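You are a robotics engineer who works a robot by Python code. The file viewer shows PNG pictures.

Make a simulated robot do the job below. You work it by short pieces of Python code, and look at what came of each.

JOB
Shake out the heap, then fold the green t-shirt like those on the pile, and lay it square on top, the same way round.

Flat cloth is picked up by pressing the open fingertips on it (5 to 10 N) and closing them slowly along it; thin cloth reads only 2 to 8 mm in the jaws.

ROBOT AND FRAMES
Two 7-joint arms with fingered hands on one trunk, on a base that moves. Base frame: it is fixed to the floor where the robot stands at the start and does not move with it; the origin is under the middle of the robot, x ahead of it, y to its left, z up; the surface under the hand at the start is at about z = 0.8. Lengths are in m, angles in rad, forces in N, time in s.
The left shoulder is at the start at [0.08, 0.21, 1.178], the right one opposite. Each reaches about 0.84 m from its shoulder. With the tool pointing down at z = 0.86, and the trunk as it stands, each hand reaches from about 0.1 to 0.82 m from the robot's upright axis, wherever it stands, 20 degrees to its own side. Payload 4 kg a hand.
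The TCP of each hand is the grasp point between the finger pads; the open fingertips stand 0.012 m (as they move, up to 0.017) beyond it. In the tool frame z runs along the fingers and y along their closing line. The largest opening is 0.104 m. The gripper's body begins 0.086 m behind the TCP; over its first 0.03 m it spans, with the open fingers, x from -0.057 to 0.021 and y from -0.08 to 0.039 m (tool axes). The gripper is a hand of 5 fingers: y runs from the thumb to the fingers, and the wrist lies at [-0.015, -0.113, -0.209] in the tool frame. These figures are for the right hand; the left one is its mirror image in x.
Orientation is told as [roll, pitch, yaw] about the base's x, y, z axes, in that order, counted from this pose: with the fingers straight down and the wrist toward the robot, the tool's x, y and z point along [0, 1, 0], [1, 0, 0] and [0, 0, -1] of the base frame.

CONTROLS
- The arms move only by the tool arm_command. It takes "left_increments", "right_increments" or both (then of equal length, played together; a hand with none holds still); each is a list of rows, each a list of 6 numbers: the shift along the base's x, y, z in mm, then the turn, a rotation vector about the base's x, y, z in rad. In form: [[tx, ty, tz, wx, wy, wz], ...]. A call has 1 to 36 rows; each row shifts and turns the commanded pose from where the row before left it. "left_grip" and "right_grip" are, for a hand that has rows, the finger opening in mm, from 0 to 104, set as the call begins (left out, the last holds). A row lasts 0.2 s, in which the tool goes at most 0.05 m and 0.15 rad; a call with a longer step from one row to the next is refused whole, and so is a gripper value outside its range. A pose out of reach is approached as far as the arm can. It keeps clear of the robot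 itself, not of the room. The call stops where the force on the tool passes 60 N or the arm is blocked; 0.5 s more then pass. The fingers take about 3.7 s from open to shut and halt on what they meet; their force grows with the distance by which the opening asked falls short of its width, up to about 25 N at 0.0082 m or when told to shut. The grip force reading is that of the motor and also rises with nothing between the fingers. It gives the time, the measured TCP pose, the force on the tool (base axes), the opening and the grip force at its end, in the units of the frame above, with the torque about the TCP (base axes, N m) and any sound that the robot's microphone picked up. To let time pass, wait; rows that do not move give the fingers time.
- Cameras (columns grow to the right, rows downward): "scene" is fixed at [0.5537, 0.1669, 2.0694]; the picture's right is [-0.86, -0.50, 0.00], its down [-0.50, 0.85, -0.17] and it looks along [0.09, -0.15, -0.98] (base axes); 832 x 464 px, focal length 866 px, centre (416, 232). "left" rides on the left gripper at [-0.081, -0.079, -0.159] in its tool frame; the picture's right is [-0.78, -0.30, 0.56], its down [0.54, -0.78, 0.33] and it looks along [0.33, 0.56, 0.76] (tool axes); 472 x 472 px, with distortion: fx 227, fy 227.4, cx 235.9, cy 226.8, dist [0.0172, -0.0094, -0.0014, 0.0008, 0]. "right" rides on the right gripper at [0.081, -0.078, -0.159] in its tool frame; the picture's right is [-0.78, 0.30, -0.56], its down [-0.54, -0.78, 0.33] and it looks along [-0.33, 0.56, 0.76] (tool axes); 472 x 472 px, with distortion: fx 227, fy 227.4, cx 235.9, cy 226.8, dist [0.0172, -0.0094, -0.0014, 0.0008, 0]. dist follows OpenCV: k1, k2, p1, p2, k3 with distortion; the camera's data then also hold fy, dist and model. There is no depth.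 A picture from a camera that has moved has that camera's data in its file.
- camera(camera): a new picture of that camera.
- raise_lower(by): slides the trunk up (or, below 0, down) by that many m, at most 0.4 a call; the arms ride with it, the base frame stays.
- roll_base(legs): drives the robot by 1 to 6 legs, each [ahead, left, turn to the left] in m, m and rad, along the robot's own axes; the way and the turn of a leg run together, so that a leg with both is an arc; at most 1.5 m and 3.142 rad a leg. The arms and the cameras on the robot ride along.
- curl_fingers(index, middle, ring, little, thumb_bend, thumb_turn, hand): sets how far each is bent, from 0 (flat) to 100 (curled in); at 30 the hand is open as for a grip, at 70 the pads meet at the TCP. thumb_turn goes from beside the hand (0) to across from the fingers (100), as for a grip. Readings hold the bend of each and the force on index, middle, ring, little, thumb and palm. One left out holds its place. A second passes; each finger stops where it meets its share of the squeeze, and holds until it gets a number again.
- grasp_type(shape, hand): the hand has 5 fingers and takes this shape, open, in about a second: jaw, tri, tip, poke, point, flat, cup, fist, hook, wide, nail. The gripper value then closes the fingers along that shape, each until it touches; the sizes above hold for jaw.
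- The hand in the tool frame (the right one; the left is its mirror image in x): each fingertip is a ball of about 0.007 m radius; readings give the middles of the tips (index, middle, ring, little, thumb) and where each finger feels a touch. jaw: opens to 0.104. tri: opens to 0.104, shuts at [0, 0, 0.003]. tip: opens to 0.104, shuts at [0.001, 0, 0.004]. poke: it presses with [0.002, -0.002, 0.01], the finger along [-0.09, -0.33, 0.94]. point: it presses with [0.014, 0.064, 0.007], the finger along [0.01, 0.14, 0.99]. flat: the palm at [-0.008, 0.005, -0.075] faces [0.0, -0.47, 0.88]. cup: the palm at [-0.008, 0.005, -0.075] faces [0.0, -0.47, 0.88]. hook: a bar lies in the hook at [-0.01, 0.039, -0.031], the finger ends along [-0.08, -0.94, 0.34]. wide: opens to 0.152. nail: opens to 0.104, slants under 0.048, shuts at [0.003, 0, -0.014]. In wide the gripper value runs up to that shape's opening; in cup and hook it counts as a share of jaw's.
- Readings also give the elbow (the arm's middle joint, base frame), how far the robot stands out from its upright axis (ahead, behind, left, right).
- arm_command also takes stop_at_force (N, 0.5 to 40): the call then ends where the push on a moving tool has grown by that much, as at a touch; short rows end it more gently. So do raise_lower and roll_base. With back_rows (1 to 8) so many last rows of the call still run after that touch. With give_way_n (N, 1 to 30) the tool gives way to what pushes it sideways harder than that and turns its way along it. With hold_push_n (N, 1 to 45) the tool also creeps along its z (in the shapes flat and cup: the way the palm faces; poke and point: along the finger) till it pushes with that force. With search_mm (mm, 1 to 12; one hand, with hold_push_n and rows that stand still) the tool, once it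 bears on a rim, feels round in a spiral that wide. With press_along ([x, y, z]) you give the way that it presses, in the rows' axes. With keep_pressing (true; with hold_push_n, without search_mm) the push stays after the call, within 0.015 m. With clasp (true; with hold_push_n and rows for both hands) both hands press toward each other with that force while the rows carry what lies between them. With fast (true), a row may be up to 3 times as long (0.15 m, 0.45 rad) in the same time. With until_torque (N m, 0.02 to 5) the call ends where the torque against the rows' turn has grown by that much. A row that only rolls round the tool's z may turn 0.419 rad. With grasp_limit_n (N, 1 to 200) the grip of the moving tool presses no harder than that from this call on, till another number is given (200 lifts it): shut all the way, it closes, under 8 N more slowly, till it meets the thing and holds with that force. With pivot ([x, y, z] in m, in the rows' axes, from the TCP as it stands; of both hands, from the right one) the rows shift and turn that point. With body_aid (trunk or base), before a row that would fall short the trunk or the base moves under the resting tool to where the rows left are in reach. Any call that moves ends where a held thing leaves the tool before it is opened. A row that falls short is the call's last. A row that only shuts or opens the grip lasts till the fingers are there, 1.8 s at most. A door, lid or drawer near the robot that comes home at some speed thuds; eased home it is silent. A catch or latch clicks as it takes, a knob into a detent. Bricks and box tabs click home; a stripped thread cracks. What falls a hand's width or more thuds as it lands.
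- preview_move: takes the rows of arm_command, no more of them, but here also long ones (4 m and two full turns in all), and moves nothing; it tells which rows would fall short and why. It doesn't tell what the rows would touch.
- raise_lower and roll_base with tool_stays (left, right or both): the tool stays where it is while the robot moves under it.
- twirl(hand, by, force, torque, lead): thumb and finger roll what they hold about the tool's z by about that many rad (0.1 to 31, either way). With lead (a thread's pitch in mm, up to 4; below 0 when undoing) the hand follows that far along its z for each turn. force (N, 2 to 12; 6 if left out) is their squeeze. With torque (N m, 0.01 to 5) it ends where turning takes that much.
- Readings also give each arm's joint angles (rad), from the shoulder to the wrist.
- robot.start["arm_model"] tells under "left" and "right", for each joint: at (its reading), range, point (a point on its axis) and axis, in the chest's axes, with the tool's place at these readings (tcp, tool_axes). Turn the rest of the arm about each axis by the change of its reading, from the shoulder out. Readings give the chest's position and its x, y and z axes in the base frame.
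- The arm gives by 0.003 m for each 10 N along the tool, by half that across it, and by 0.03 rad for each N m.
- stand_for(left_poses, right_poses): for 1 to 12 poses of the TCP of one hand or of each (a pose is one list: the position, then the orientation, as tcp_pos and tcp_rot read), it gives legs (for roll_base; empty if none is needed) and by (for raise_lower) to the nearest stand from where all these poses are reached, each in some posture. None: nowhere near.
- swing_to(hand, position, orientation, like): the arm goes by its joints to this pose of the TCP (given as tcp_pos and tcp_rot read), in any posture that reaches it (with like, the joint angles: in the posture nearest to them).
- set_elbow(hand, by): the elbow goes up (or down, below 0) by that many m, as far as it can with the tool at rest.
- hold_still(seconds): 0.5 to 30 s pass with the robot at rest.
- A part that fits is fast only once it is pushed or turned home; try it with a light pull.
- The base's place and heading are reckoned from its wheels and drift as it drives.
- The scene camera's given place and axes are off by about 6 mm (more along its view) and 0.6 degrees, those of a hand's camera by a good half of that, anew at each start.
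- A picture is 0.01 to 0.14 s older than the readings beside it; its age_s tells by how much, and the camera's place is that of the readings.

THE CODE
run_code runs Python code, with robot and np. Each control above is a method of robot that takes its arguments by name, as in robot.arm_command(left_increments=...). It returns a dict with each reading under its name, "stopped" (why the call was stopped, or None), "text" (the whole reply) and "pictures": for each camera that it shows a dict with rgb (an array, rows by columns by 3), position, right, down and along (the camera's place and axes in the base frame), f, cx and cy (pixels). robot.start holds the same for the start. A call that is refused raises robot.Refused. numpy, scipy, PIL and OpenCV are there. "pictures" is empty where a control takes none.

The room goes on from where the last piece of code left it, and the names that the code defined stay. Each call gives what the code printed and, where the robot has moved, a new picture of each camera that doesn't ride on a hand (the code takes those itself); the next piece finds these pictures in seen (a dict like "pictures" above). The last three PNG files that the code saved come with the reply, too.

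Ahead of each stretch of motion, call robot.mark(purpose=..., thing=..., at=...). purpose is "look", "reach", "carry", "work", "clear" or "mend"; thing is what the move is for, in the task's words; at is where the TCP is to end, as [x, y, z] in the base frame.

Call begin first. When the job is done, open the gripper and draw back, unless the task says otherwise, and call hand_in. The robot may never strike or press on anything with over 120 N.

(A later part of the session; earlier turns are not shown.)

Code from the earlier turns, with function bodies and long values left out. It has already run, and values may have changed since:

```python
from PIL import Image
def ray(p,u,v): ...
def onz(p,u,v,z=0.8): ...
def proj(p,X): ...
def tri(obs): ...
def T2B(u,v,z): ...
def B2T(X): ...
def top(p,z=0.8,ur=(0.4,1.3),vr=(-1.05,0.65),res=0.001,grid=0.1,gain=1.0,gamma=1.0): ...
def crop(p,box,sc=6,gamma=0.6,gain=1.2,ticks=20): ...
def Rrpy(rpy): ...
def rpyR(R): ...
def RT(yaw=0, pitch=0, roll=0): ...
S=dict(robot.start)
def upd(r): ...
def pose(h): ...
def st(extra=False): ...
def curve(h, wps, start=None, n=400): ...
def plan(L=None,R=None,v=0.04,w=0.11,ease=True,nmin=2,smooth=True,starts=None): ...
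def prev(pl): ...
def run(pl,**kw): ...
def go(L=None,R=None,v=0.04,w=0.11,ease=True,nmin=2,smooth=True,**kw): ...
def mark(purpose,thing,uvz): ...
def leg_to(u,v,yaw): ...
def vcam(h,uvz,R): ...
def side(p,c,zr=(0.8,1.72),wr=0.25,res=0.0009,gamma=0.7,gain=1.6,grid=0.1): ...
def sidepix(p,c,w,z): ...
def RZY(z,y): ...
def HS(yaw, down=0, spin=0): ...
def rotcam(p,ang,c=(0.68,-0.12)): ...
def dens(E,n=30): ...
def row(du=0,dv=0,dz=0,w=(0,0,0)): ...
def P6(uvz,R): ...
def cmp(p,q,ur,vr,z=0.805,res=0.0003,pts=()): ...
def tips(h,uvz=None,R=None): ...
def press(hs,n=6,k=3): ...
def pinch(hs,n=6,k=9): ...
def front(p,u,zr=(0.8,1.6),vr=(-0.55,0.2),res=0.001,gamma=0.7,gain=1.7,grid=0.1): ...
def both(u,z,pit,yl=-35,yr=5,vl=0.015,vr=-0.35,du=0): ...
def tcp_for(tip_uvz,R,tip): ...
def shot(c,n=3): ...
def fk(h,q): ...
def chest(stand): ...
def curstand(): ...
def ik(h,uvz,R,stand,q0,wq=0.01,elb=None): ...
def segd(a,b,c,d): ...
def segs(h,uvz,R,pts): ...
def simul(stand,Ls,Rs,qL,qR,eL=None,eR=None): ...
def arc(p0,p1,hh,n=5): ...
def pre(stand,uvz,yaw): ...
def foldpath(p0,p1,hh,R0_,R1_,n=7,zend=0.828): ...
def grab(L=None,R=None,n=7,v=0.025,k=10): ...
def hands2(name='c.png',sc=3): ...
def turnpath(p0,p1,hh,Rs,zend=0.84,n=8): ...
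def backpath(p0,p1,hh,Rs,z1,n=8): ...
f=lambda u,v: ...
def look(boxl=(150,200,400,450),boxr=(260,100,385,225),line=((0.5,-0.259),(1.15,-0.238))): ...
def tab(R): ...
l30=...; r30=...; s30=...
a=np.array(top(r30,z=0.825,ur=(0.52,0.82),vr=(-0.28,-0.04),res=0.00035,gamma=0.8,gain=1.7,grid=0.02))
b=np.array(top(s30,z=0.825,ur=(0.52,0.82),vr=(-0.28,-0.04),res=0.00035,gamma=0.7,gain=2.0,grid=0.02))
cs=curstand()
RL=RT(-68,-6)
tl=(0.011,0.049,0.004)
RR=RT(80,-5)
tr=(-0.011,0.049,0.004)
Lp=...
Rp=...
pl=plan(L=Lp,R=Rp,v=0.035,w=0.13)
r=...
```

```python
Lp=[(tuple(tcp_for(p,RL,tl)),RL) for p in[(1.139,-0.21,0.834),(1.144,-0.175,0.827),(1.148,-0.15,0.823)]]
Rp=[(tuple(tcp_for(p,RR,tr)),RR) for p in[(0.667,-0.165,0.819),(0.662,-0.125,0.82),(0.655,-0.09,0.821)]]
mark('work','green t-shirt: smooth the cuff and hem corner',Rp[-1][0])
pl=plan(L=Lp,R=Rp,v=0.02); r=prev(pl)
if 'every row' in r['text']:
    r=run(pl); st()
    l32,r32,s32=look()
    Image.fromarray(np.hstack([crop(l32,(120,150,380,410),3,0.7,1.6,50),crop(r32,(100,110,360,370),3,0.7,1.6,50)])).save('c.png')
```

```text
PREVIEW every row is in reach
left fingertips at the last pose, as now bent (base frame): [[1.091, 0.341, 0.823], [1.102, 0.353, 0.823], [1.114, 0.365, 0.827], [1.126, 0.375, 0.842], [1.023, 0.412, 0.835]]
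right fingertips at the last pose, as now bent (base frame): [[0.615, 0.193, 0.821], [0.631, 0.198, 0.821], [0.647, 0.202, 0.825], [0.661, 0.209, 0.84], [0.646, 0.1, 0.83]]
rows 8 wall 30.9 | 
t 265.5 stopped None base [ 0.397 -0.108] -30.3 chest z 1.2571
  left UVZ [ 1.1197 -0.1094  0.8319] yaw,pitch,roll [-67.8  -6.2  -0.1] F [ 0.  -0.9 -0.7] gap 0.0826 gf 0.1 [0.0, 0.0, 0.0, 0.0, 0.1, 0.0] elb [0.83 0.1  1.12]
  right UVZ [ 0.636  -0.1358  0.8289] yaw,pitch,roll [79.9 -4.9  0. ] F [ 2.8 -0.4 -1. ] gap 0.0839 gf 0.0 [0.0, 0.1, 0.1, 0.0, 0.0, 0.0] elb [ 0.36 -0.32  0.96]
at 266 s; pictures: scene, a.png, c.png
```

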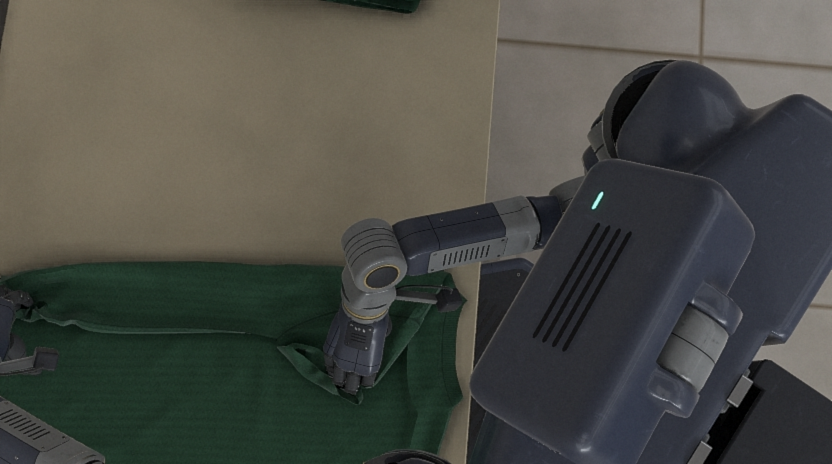

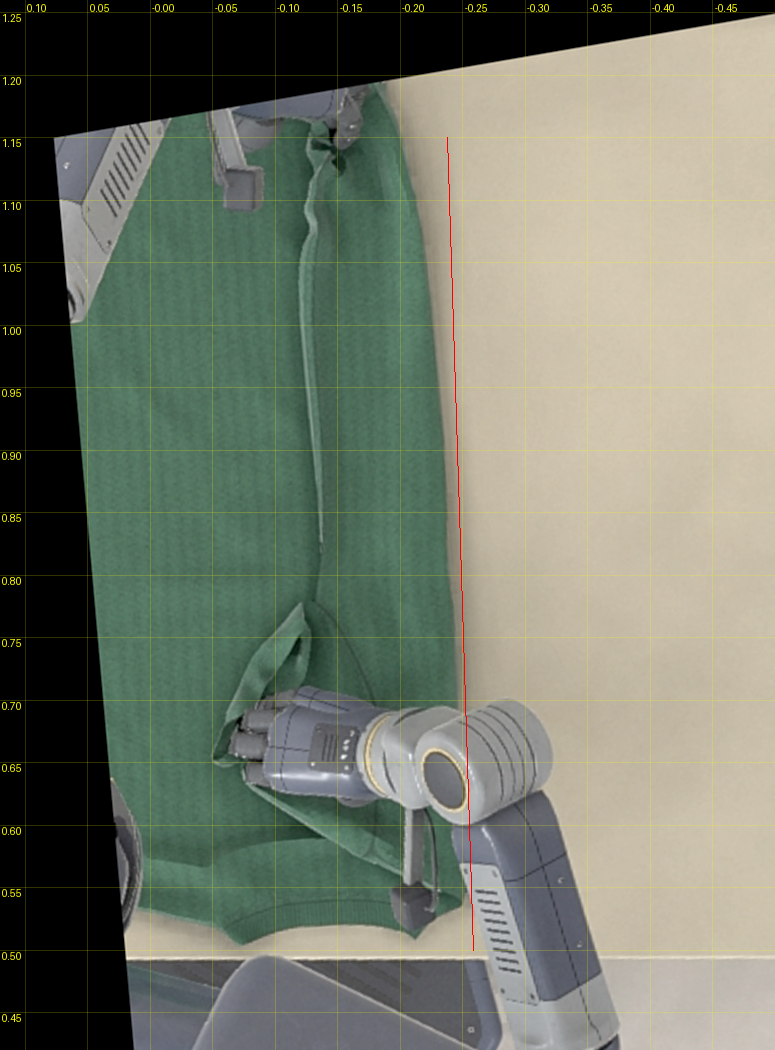

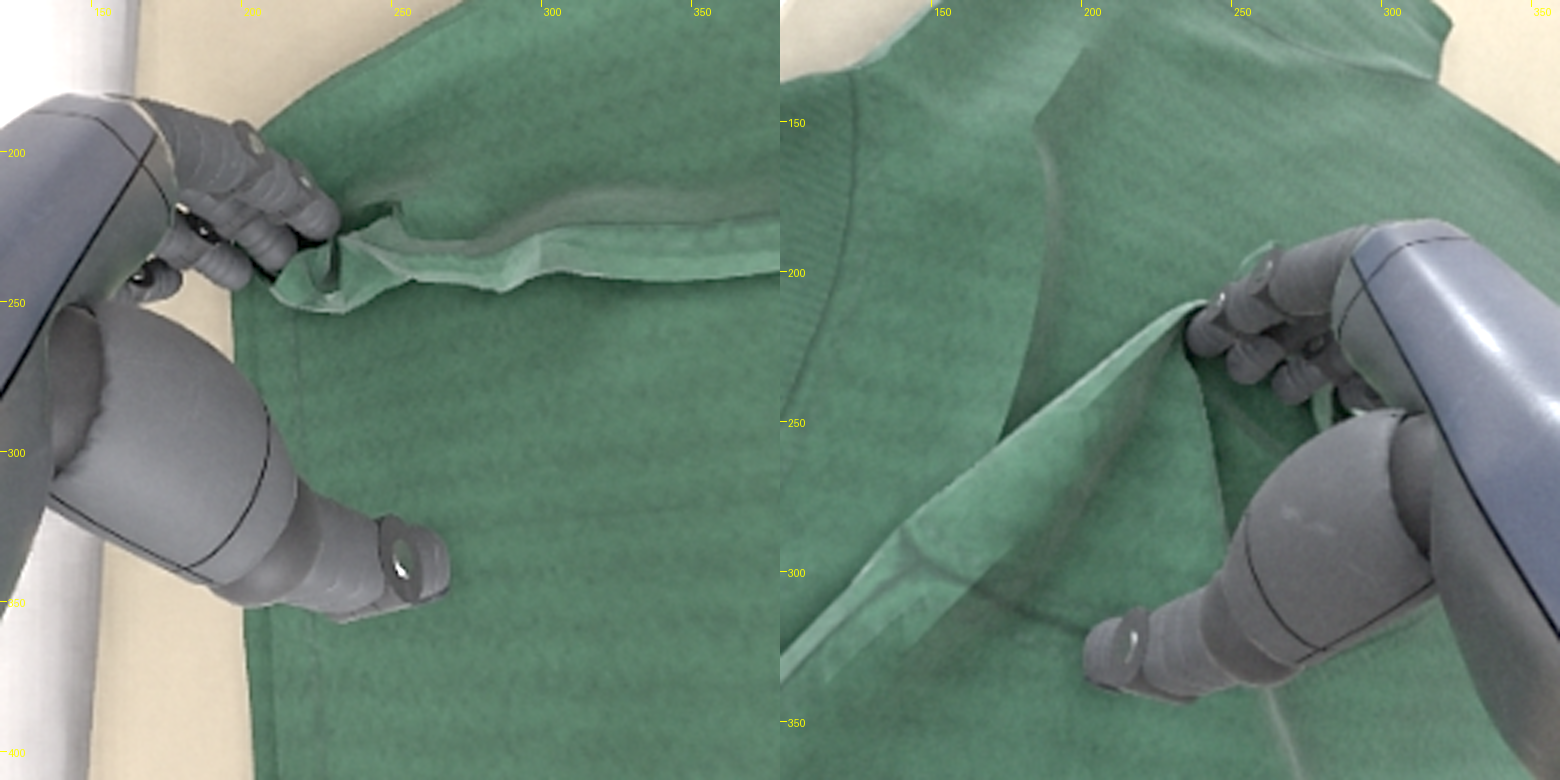

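```python
Lp=[(tuple(tcp_for(p,RL,tl)),RL) for p in[(1.147,-0.14,0.831),(1.145,-0.115,0.829),(1.14,-0.08,0.835),(1.13,-0.03,0.885)]]
Rp=[(tuple(tcp_for(p,RR,tr)),RR) for p in[(0.653,-0.08,0.832),(0.648,-0.045,0.83),(0.64,-0.005,0.826),(0.645,0.04,0.885)]]
mark('work','green t-shirt: smooth the cuff and hem corner',Rp[-1][0])
pl=plan(L=Lp,R=Rp,v=0.022); r=prev(pl)
if 'every row' in r['text']:
    r=run(pl); st()
    l33,r33,s33=look()
    Image.fromarray(np.hstack([crop(l33,(0,0,472,472),2,0.7,1.6,50),crop(r33,(0,0,472,472),2,0.7,1.6,50)])).save('c.png')
```

```text
PREVIEW every row is in reach
left fingertips at the last pose, as now bent (base frame): [[1.023, 0.442, 0.886], [1.035, 0.454, 0.886], [1.046, 0.466, 0.89], [1.059, 0.475, 0.904], [0.955, 0.513, 0.897]]
right fingertips at the last pose, as now bent (base frame): [[0.55, 0.306, 0.885], [0.567, 0.311, 0.885], [0.583, 0.316, 0.889], [0.597, 0.322, 0.905], [0.582, 0.213, 0.895]]
rows 10 wall 30.4 | 
t 268.0 stopped None base [ 0.397 -0.108] -30.3 chest z 1.2569
  left UVZ [1.1019 0.0112 0.8944] yaw,pitch,roll [-68.3  -5.7  -0.1] F [ 0.6 -0.2 -1.3] gap 0.0826 gf 0.1 [0.0, 0.1, 0.0, 0.0, 0.0, 0.0] elb [0.79 0.19 1.14]
  right UVZ [ 0.6262 -0.0059  0.894 ] yaw,pitch,roll [80.3 -5.   0.1] F [ 1.3 -1.7 -1.2] gap 0.0839 gf 0.0 [0.0, 0.0, 0.0, 0.0, 0.1, 0.0] elb [ 0.42 -0.27  0.97]
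at 268 s; pictures: scene, a.png, c.png
```

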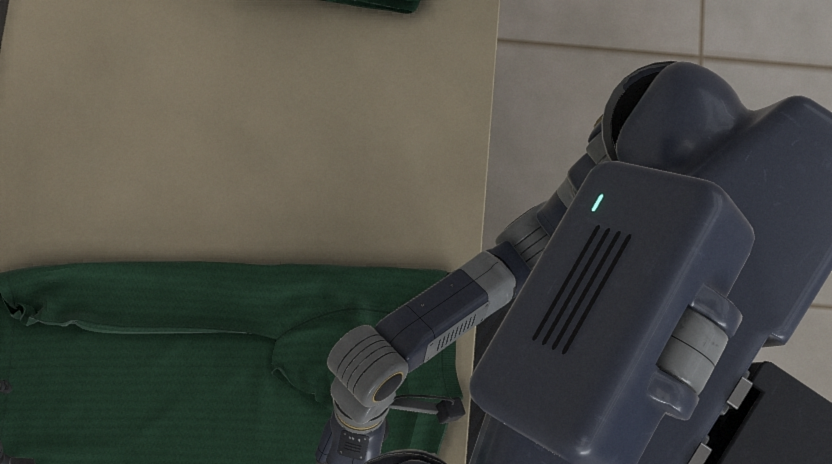

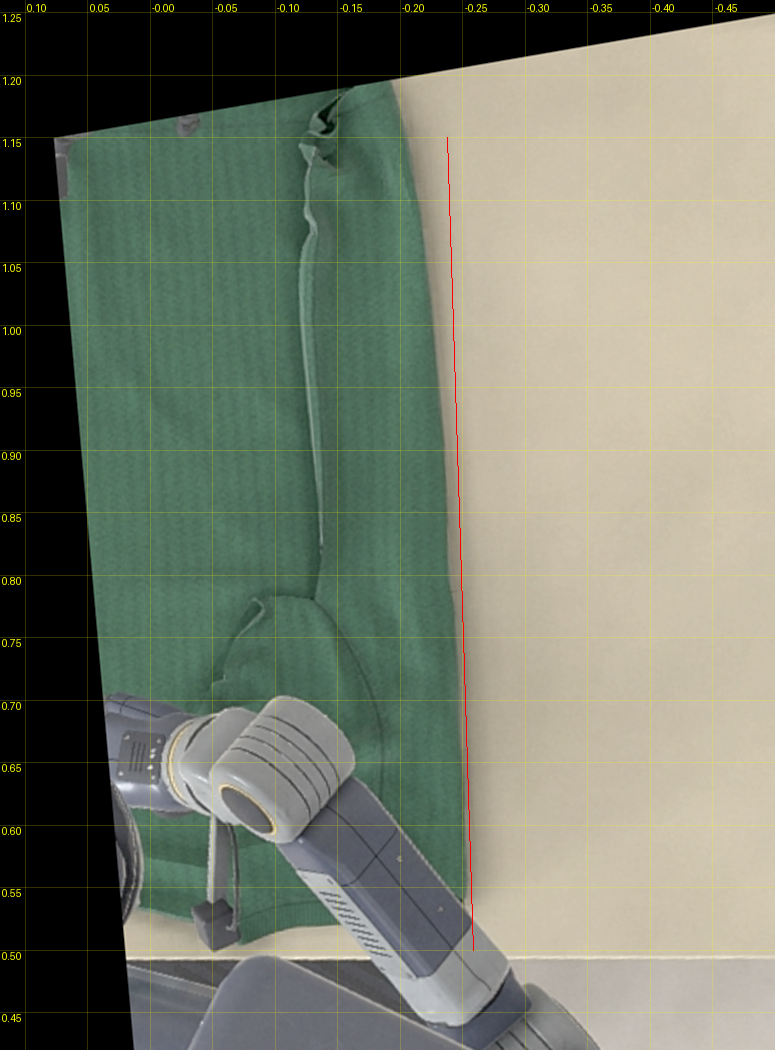

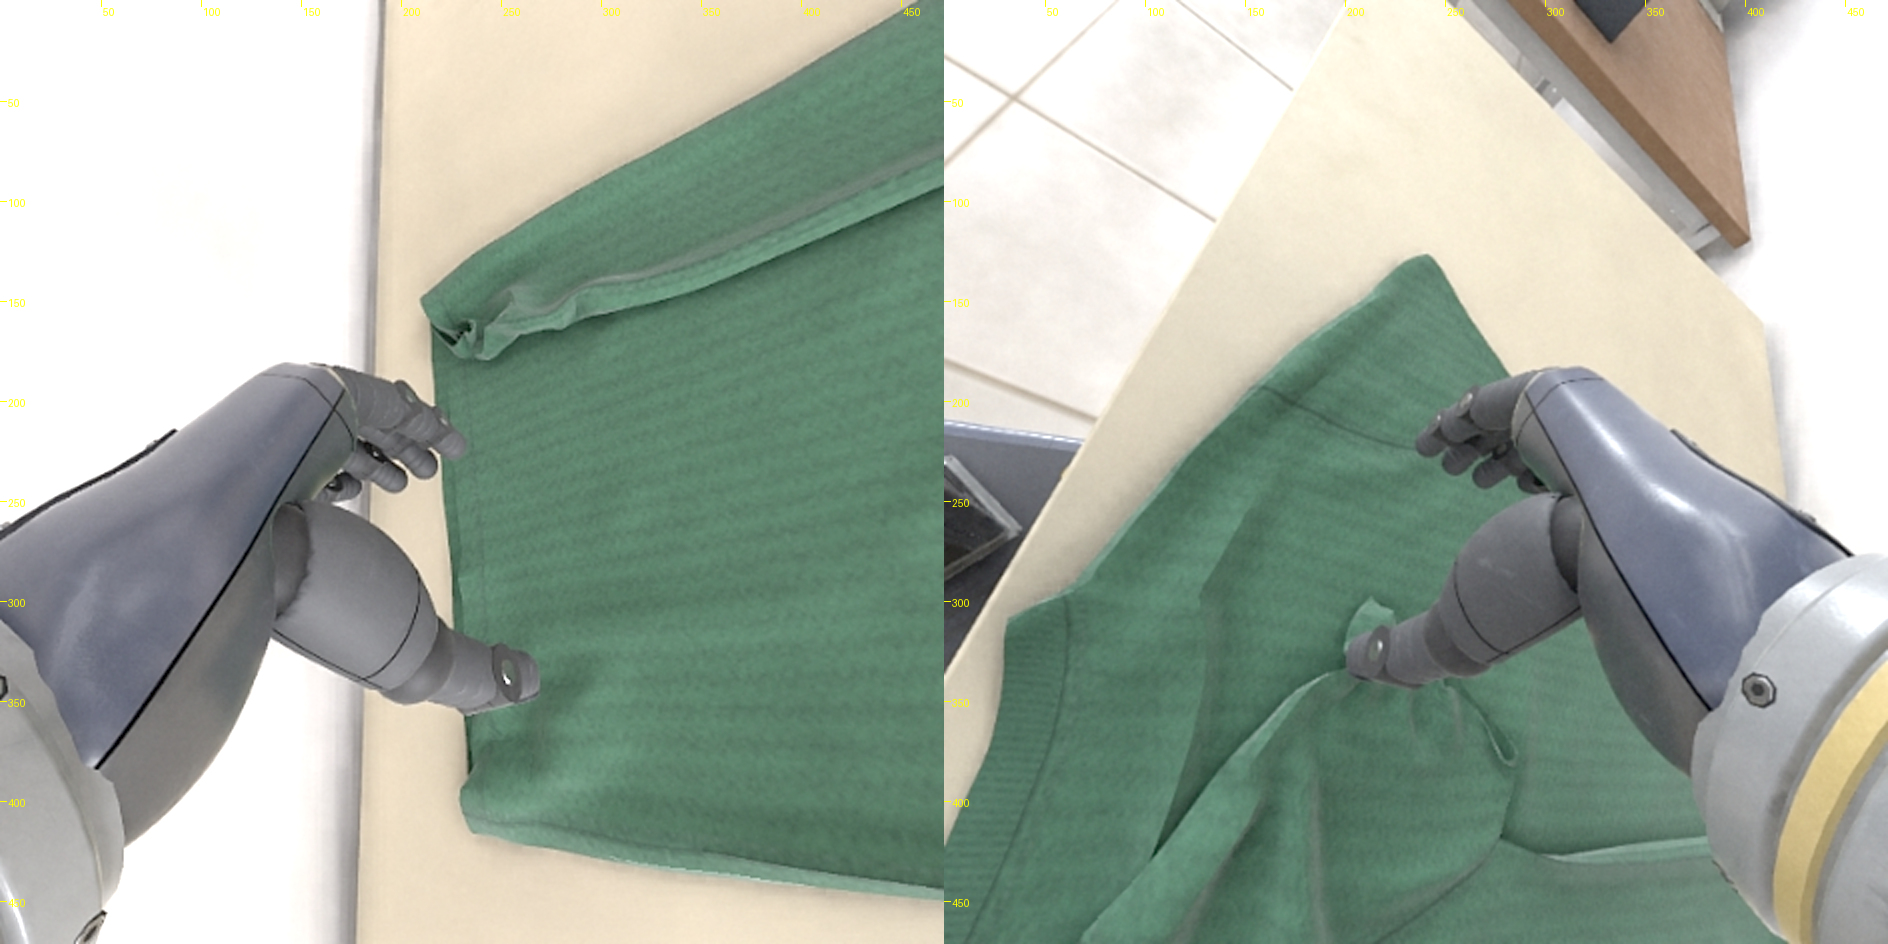

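```python
a=np.array(top(l33,z=0.805,ur=(0.85,1.27),vr=(-0.28,0.24),res=0.0006,gamma=0.8,gain=1.6,grid=0.05))
a2=np.array(top(l33,z=0.81,ur=(1.03,1.24),vr=(0.0,0.2),res=0.0003,gamma=0.8,gain=1.6,grid=0.02))
Image.fromarray(np.hstack([a,a2[:a.shape[0]]])).save('a.png')
top(r33,z=0.805,ur=(0.44,1.1),vr=(-0.2,0.4),res=0.0007,gamma=0.8,gain=1.6,grid=0.05).save('b.png')
print(B2T(l33['position']),B2T(r33['position']))
```

```text
Traceback (most recent call last):
  File "code106", line 3, in <module>
    Image.fromarray(np.hstack([a,a2[:a.shape[0]]])).save('a.png')
                    ~~~~~~~~~^^^^^^^^^^^^^^^^^^^^^
ValueError: all the input array dimensions except for the concatenation axis must match exactly, but along dimension 0, the array at index 0 has size 701 and the array at index 1 has size 700
at 268 s; pictures: none, as the robot has not moved
```

```python
def hs(*ims):
    ims=[np.array(i) for i in ims]; H=max(i.shape[0] for i in ims)
    return Image.fromarray(np.hstack([np.pad(i,((0,H-i.shape[0]),(0,0),(0,0))) for i in ims]))
hs(a,a2).save('a.png')
top(r33,z=0.805,ur=(0.44,1.1),vr=(-0.2,0.4),res=0.0007,gamma=0.8,gain=1.6,grid=0.05).save('b.png')
print(B2T(l33['position']),B2T(r33['position']))
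```

```text
[1.00394882 0.03828287 1.0599    ] [ 0.53578152 -0.05639163  1.0582    ]
at 268 s; pictures: a.png, b.png
```

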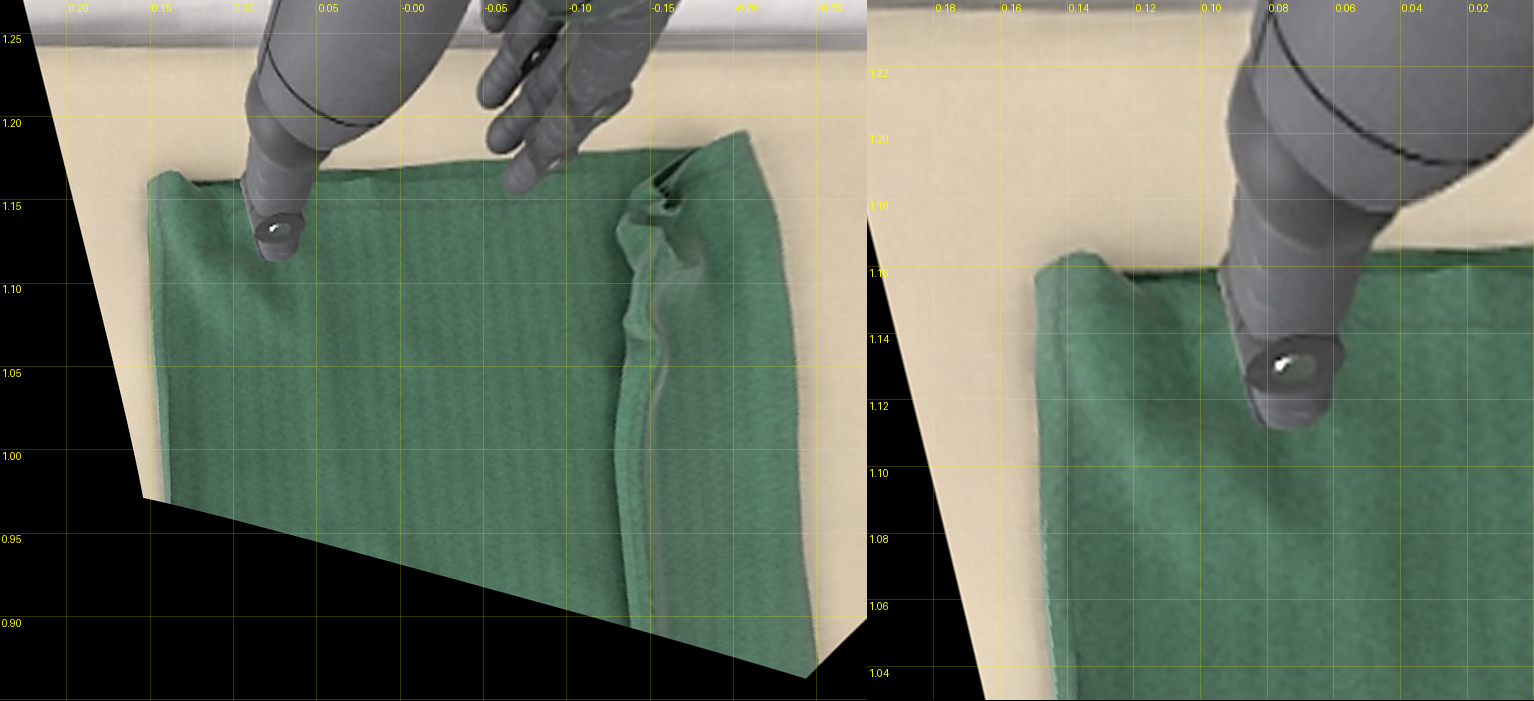

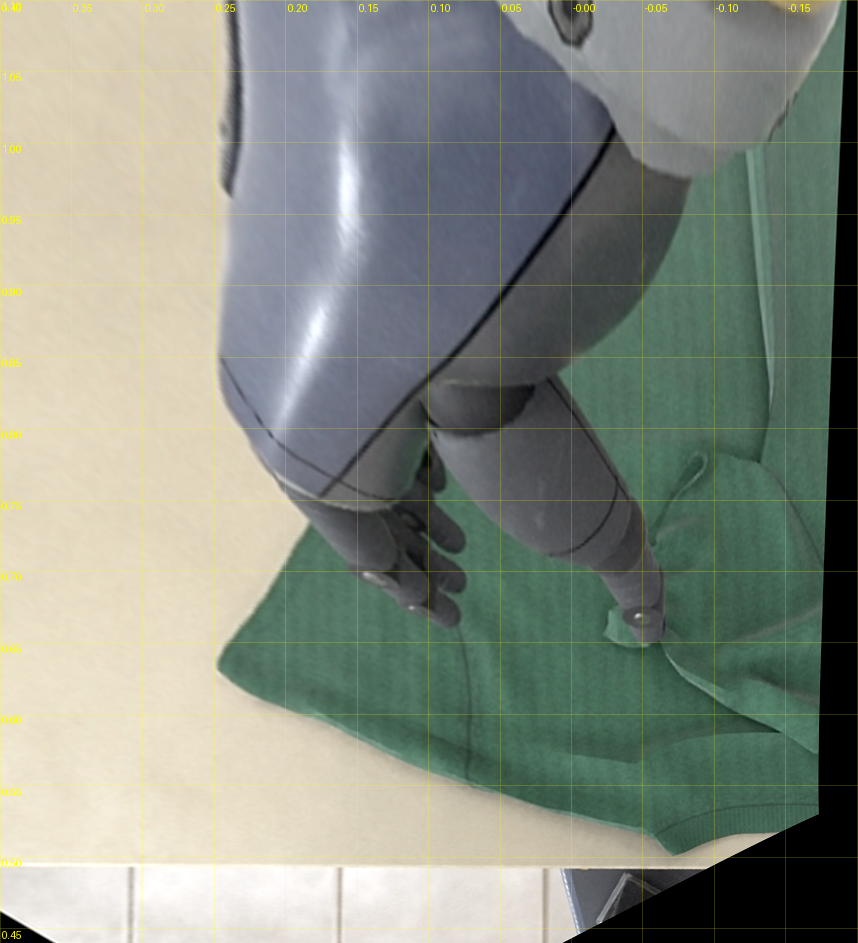

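```python
print(curstand(), S['left_joint angles'],S['right_joint angles'])
Ls=[((1.132,0.132,0.8135),RT(-66)),((1.132,0.125,0.835),RT(-45,3)),((1.134,0.10,0.845),RT(-20,8)),((1.138,0.07,0.845),RT(0,10)),((1.142,0.04,0.842),RT(15,12)),((1.145,0.015,0.84),RT(22,12))]
Rs=[((0.642,0.226,0.8135),RT(92)),((0.64,0.205,0.87),RT(80,3)),((0.645,0.12,0.93),RT(62,8)),((0.65,0.0,0.94),RT(45,10)),((0.66,-0.11,0.90),RT(30,10)),((0.665,-0.16,0.84),RT(20,8))]
for stand in[(0.397,0.04,-30,1.257),(0.397,0.08,-30,1.257),(0.397,0.08,-30,1.21),(0.397,0.05,-20,1.22)]:
    print(stand); simul(stand,Ls,Rs,np.array(S['left_joint angles']),np.array(S['right_joint angles']))
```

```text
(np.float64(0.39825537932802746), np.float64(-0.10650531834743734), np.float64(-30.29932437666433), np.float64(1.2569)) [1.077, 1.169, -1.319, 0.831, 1.581, -1.175, -1.059] [-1.239, 0.351, 0.002, 1.655, 0.344, -1.559, -0.62]
(0.397, 0.04, -30, 1.257)
 L [ 0.8  1.1 -1.2  0.3  1.7 -1.  -1.4] 0.0 [0.81 0.27 1.11] | R [-1.3  0.5 -0.   1.1  0.5 -1.2 -0.9] 0.0 [ 0.45 -0.1   0.98] gap 0.2
 L [ 1.   1.  -1.3  0.8  1.4 -0.8 -0.7] 0.0 [0.78 0.32 1.09] | R [-1.3  0.4  0.   1.5  0.4 -1.3 -0.6] 0.0 [ 0.43 -0.11  0.97] gap 0.18
 L [ 1.   0.8 -1.1  1.1  0.6 -0.7  0.1] 0.0 [0.74 0.3  1.04] | R [-1.2  0.2  0.1  1.9  0.3 -1.4 -0.4] 0.0 [ 0.38 -0.16  0.96] gap 0.16
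 L [ 0.8  0.7 -1.   1.1  0.1 -0.9  0.8] 0.0 [0.74 0.26 1.03] | R [-1.1 -0.1  0.2  2.2  0.4 -1.3 -0.4] 0.0 [ 0.32 -0.2   0.96] gap 0.25
 L [ 0.6  0.8 -1.   1.  -0.2 -1.1  1.2] 0.0 [0.77 0.22 1.03] | R [-0.9 -0.3  0.4  2.2  0.5 -1.1 -0.5] 0.0 [ 0.26 -0.22  0.97] gap 0.32
 L [ 0.4  0.8 -1.   0.8 -0.2 -1.1  1.4] 0.0 [0.78 0.18 1.05] | R [-0.9 -0.4  0.4  2.   0.5 -0.9 -0.5] 0.0 [ 0.24 -0.22  0.98] gap 0.34
(0.397, 0.08, -30, 1.257)
 L [ 0.8  1.1 -1.2  0.4  1.7 -1.  -1.3] 0.0 [0.82 0.3  1.11] | R [-1.2  0.4  0.   1.3  0.5 -1.3 -1. ] 0.0 [ 0.43 -0.08  0.97] gap 0.22
 L [ 1.   1.  -1.3  0.8  1.4 -0.7 -0.6] 0.0 [0.79 0.35 1.09] | R [-1.2  0.3  0.   1.6  0.4 -1.3 -0.7] 0.0 [ 0.41 -0.09  0.97] gap 0.2
 L [ 0.9  0.8 -1.1  1.1  0.5 -0.7  0.3] 0.0 [0.75 0.32 1.04] | R [-1.2  0.1  0.1  2.   0.4 -1.4 -0.5] 0.0 [ 0.37 -0.13  0.96] gap 0.19
 L [ 0.7  0.8 -1.1  1.1  0.  -0.9  0.9] 0.0 [0.76 0.28 1.03] | R [-1.  -0.1  0.3  2.2  0.5 -1.4 -0.5] 0.0 [ 0.31 -0.16  0.96] gap 0.28
 L [ 0.5  0.8 -1.   0.9 -0.1 -1.1  1.3] 0.0 [0.78 0.23 1.05] | R [-0.8 -0.3  0.5  2.1  0.6 -1.2 -0.7] 0.0 [ 0.26 -0.16  0.97] gap 0.33
 L [ 0.3  0.9 -1.   0.7 -0.1 -1.1  1.5] 0.0 [0.8  0.19 1.06] | R [-0.8 -0.3  0.5  2.   0.6 -1.  -0.7] 0.0 [ 0.25 -0.16  0.98] gap 0.35
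(0.397, 0.08, -30, 1.21)
 L [ 0.8  1.1 -1.2  0.6  1.7 -1.  -1.1] 0.0 [0.82 0.33 1.07] | R [-1.2  0.4  0.   1.4  0.5 -1.4 -0.9] 0.0 [ 0.44 -0.07  0.93] gap 0.2
 L [ 1.   1.1 -1.3  0.9  1.3 -0.8 -0.5] 0.0 [0.79 0.36 1.06] | R [-1.2  0.4  0.   1.6  0.4 -1.5 -0.6] 0.0 [ 0.43 -0.08  0.92] gap 0.18
 L [ 1.   0.9 -1.2  1.2  0.6 -0.8  0.3] 0.0 [0.76 0.34 1.02] | R [-1.2  0.2  0.1  2.   0.4 -1.6 -0.5] 0.0 [ 0.4  -0.11  0.91] gap 0.18
 L [ 0.8  0.9 -1.1  1.2  0.1 -1.   0.9] 0.0 [0.78 0.3  1.01] | R [-1.   0.   0.3  2.3  0.5 -1.6 -0.5] 0.0 [ 0.35 -0.14  0.91] gap 0.28
 L [ 0.6  0.9 -1.1  1.  -0.  -1.2  1.3] 0.0 [0.8  0.25 1.02] | R [-0.8 -0.1  0.5  2.2  0.6 -1.5 -0.6] 0.0 [ 0.3  -0.15  0.92] gap 0.33
 L [ 0.4  1.  -1.1  0.8 -0.  -1.3  1.4] 0.0 [0.81 0.21 1.03] | R [-0.7 -0.3  0.5  2.1  0.6 -1.2 -0.6] 0.0 [ 0.27 -0.15  0.92] gap 0.35
(0.397, 0.05, -20, 1.22)
 L [ 0.5  1.2 -1.2  0.2  1.8 -1.1 -1.4] 0.0 [0.81 0.27 1.1 ] | R [-1.2  0.4  0.   1.4  0.4 -1.3 -0.8] 0.0 [ 0.46 -0.1   0.94] gap 0.19
 L [ 0.7  1.1 -1.3  0.7  1.5 -0.8 -0.6] 0.0 [0.78 0.34 1.08] | R [-1.2  0.3  0.1  1.7  0.4 -1.4 -0.5] 0.0 [ 0.45 -0.11  0.93] gap 0.18
 L [ 0.7  0.9 -1.2  1.   0.7 -0.8  0.3] 0.0 [0.75 0.33 1.04] | R [-1.2  0.2  0.1  2.1  0.3 -1.5 -0.3] 0.0 [ 0.42 -0.15  0.92] gap 0.18
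 L [ 0.6  0.9 -1.1  1.   0.2 -0.9  0.9] 0.0 [0.77 0.28 1.03] | R [-1.  -0.1  0.3  2.4  0.3 -1.5 -0.3] 0.0 [ 0.35 -0.2   0.92] gap 0.27
 L [ 0.3  1.  -1.1  0.8  0.  -1.1  1.3] 0.0 [0.78 0.23 1.04] | R [-0.8 -0.4  0.5  2.3  0.5 -1.2 -0.4] 0.0 [ 0.27 -0.23  0.95] gap 0.33
 L [ 0.2  1.  -1.1  0.6  0.  -1.1  1.4] 0.0 [0.79 0.19 1.06] | R [-0.7 -0.5  0.5  2.2  0.5 -1.  -0.4] 0.0 [ 0.24 -0.22  0.97] gap 0.34
at 268 s; pictures: none, as the robot has not moved
```

```python
mark('reach','green t-shirt: left cuff and hem corner',(0.626,0.18,0.894))
r=upd(robot.roll_base(legs=[leg_to(0.397,0.08,-30.3)])); print(r['text'][:200]); st()
l34,r34,s34=shot('left'),shot('right'),shot('scene')
hs(top(l34,z=0.806,ur=(1.0,1.27),vr=(-0.02,0.24),res=0.00035,gamma=0.8,gain=1.6,grid=0.02),top(r34,z=0.805,ur=(0.47,0.78),vr=(0.02,0.32),res=0.0004,gamma=0.8,gain=1.6,grid=0.02)).save('a.png')
hs(crop(l34,(0,0,472,472),2,0.7,1.6,50),crop(r34,(0,0,472,472),2,0.7,1.6,50)).save('c.png')
top(s34,z=0.805,ur=(0.42,1.26),vr=(-0.5,0.12),res=0.0008,gamma=0.7,gain=1.4,grid=0.05).save('b.png')
```

```text
clock: 270.2
left_tcp_pos: [0.9113, 0.6506, 0.8941]
left_tcp_rot: [-0.002, 0.099, -0.754]
left_contact_force: [0.7, 1.5, -0.8]
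left_torque: [-0.34, -0.09, -0.28]
left_finger_gap: 0.0826
left_grip_forc
t 270.2 stopped None base [0.394 0.088] -30.3 chest z 1.2569
  left UVZ [1.1016 0.2007 0.8941] yaw,pitch,roll [-68.4  -5.7  -0.1] F [ 1.3  1.1 -0.8] gap 0.0826 gf 0.1 [0.0, 0.0, 0.0, 0.1, 0.0, 0.0] elb [0.79 0.38 1.14]
  right UVZ [0.6254 0.1844 0.8932] yaw,pitch,roll [80.3 -5.   0.1] F [ 1.2 -0.3 -0.7] gap 0.0839 gf 0.0 [0.0, 0.0, 0.1, 0.0, 0.0, 0.0] elb [ 0.42 -0.08  0.97]
at 270 s; pictures: scene, a.png, c.png, b.png
```

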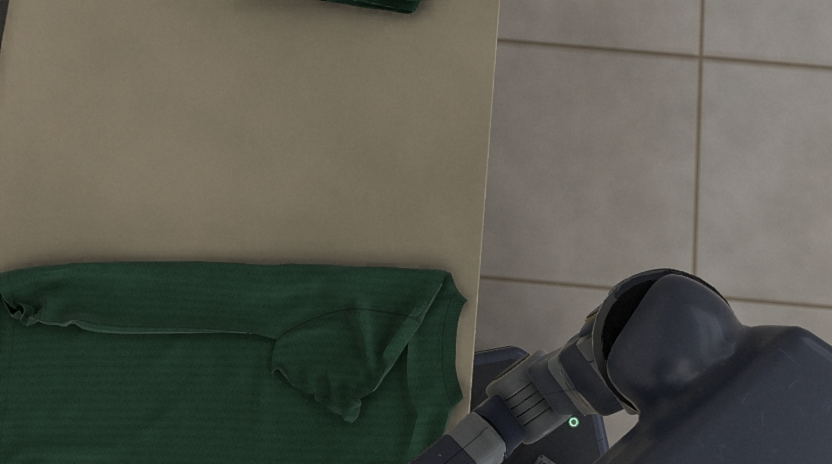

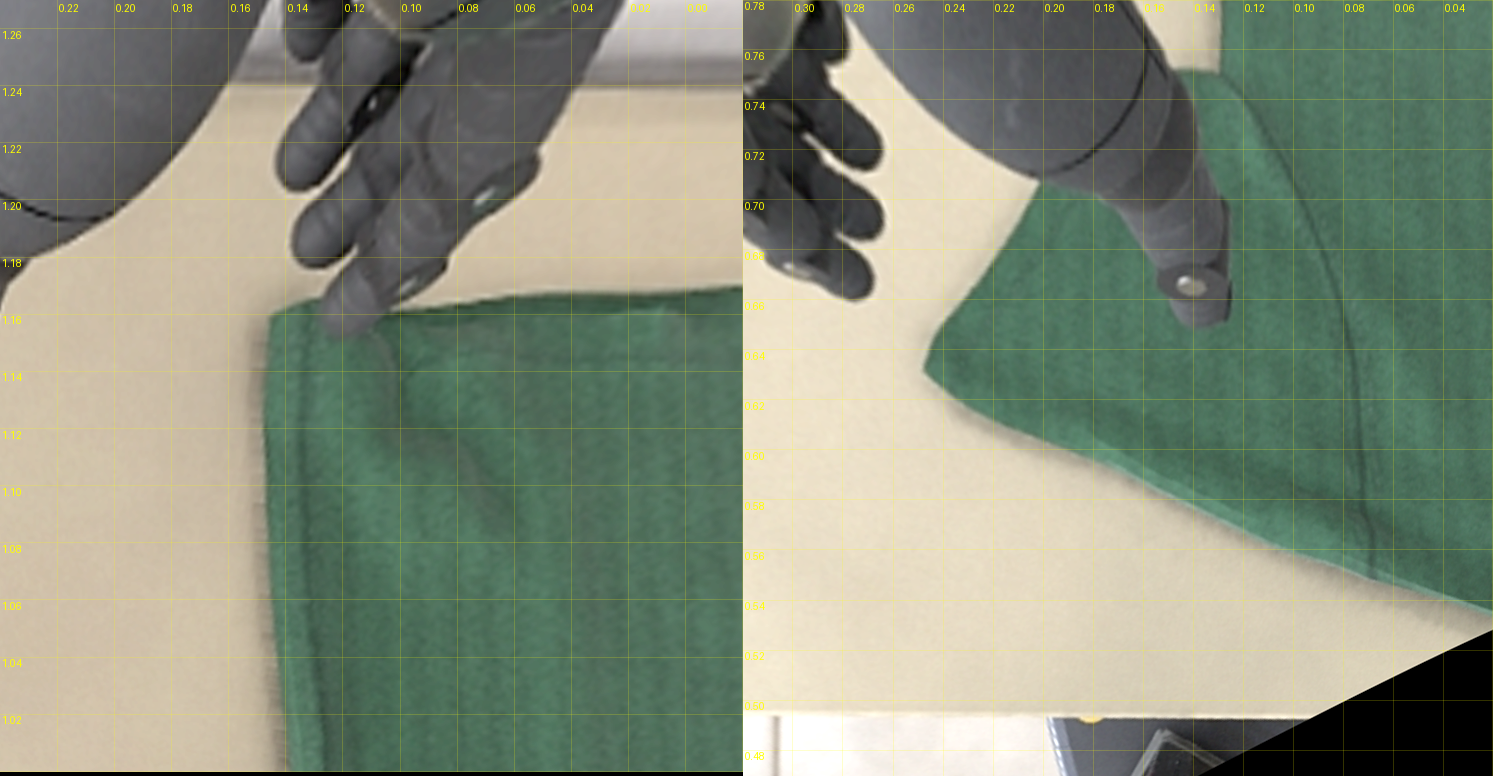

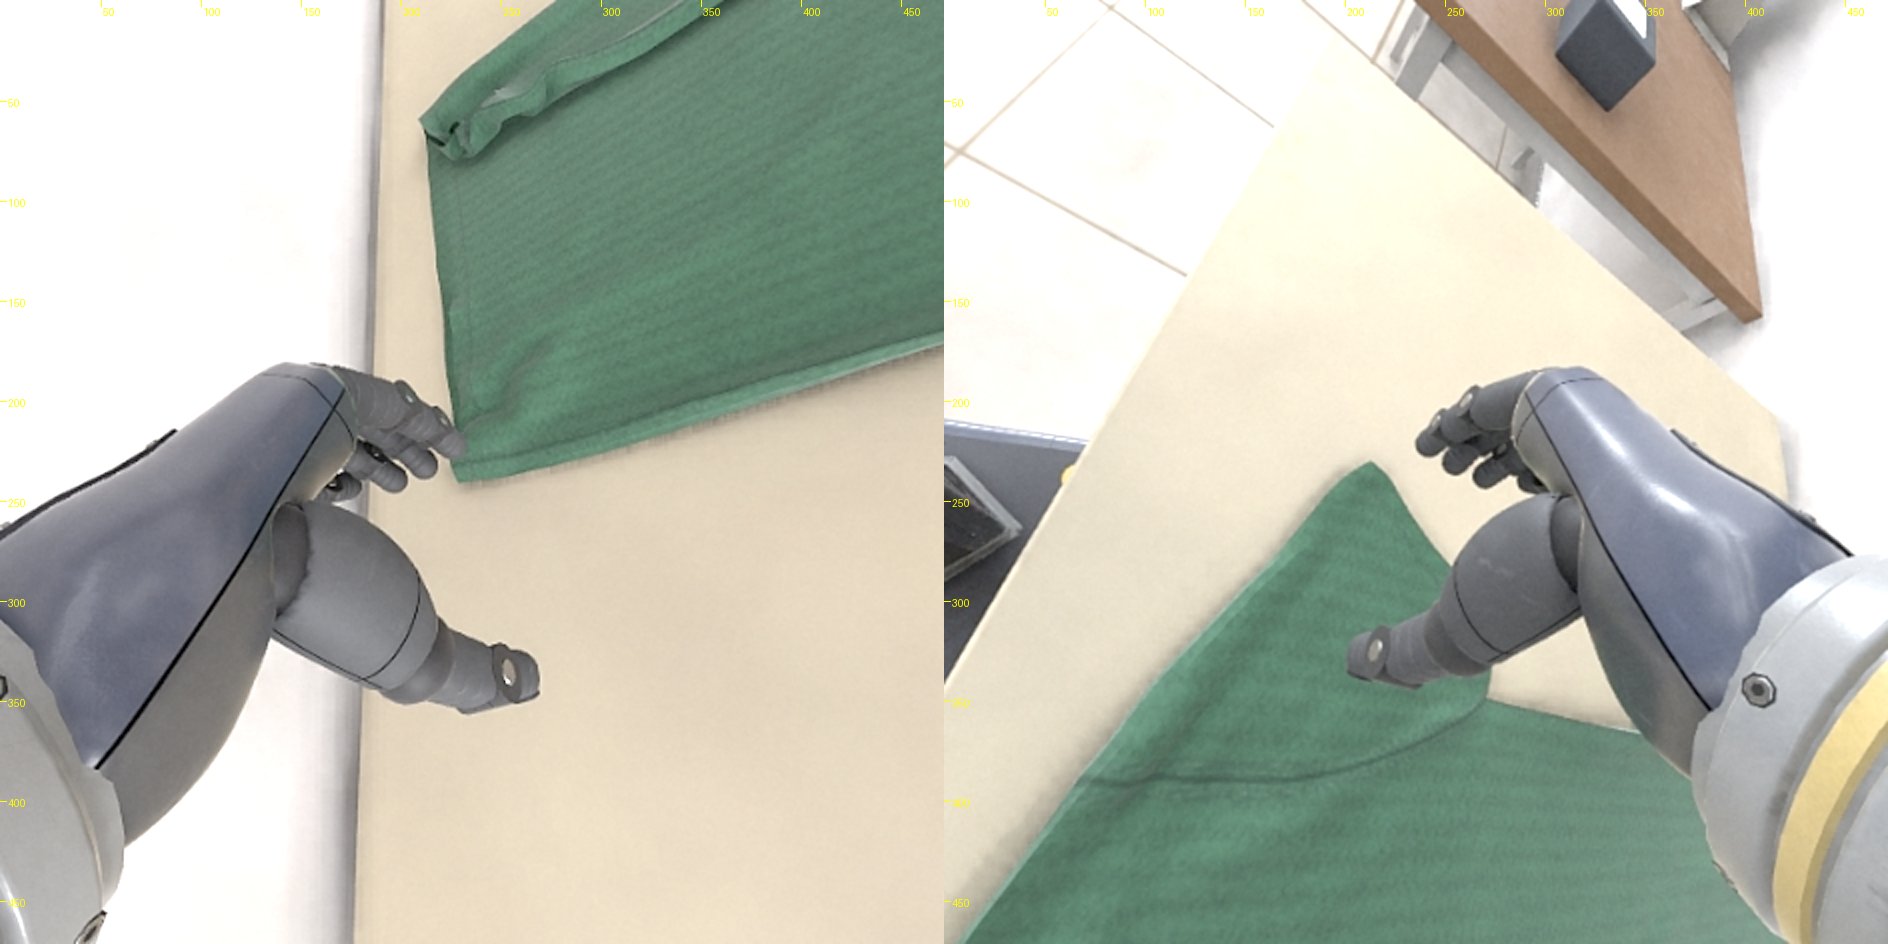

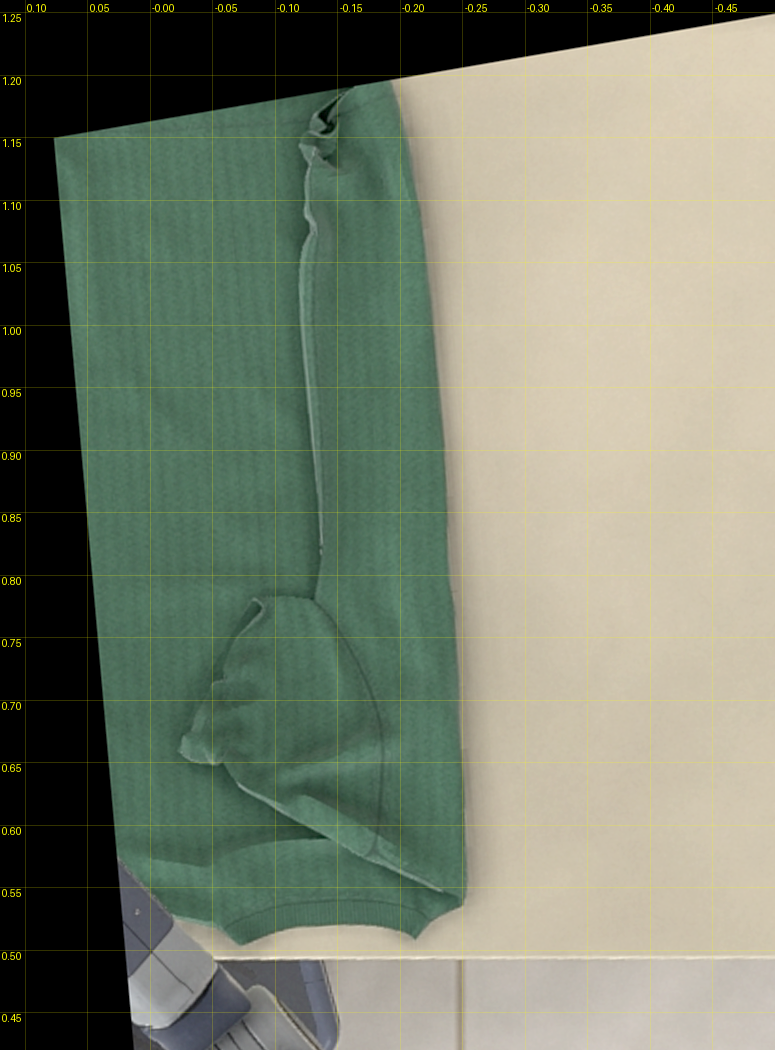

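```python
GL=(1.135,0.128); GR=(0.6365,0.216); RL=RT(-58); RR=RT(100)
mark('reach','green t-shirt: left cuff and hem corner',(*GR,0.8135))
pl=plan(L=[((1.128,0.14,0.868),RT(-60,-1)),((*GL,0.838),RL)],R=[((0.634,0.21,0.868),RT(96,-1)),((*GR,0.838),RR)],v=0.022); r=prev(pl); print(len(pl['left_increments']))
if 'every row' in r['text']:
    r=run(pl,left_grip=28,right_grip=27); st(True)
    l35,r35=shot('left'),shot('right')
    tl_=tips('left',(*GL,0.8135),RL); tr_=tips('right',(*GR,0.8135),RR)
    cmp(l35,l34,(1.06,1.2),(0.06,0.2),z=0.806,res=0.00025,pts=[t[:2] for t in tl_]).save('a.png')
    cmp(r35,r34,(0.57,0.71),(0.15,0.29),z=0.805,res=0.00025,pts=[t[:2] for t in tr_]).save('b.png')
```

```text
PREVIEW every row is in reach
left fingertips at the last pose, as now bent (base frame): [[1.01, 0.568, 0.834], [1.019, 0.582, 0.834], [1.028, 0.595, 0.838], [1.038, 0.608, 0.853], [0.93, 0.626, 0.835]]
right fingertips at the last pose, as now bent (base frame): [[0.451, 0.503, 0.834], [0.465, 0.513, 0.834], [0.478, 0.523, 0.838], [0.49, 0.532, 0.854], [0.513, 0.426, 0.835]]
7
rows 7 wall 5.5 | 
t 272.6 stopped None base [0.394 0.087] -30.3 chest z 1.2569
  left UVZ [1.1349 0.1287 0.8388] yaw,pitch,roll [-58.2  -0.    0. ] F [-0.6 -0.3 -1.9] gap 0.0283 gf 0.0 [0.0, 0.0, 0.0, 0.0, 0.1, 0.0] elb [0.81 0.33 1.1 ]
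    q [0.88, 1.061, -1.244, 0.653, 1.545, -0.913, -0.972] tips [[-0.0069, 0.0211, 0.0041], [0.0111, 0.0212, 0.0045], [0.0271, 0.0216, 0.0005], [0.0433, 0.0237, -0.012], [-0.0005, -0.0218, 0.0034]]
  right UVZ [0.6365 0.2154 0.838 ] yaw,pitch,roll [100.    0.1  -0. ] F [ 2.9  0.2 -1.6] gap 0.0263 gf 0.0 [0.0, 0.1, 0.1, 0.1, 0.1, 0.0] elb [ 0.44 -0.08  0.98]
    q [-1.185, 0.417, -0.014, 1.332, 0.571, -1.429, -1.065] tips [[0.0058, 0.0213, 0.004], [-0.011, 0.0212, 0.0045], [-0.028, 0.0215, 0.0003], [-0.0427, 0.023, -0.0116], [0.0002, -0.0199, 0.003]]
at 273 s; pictures: scene, a.png, b.png
```

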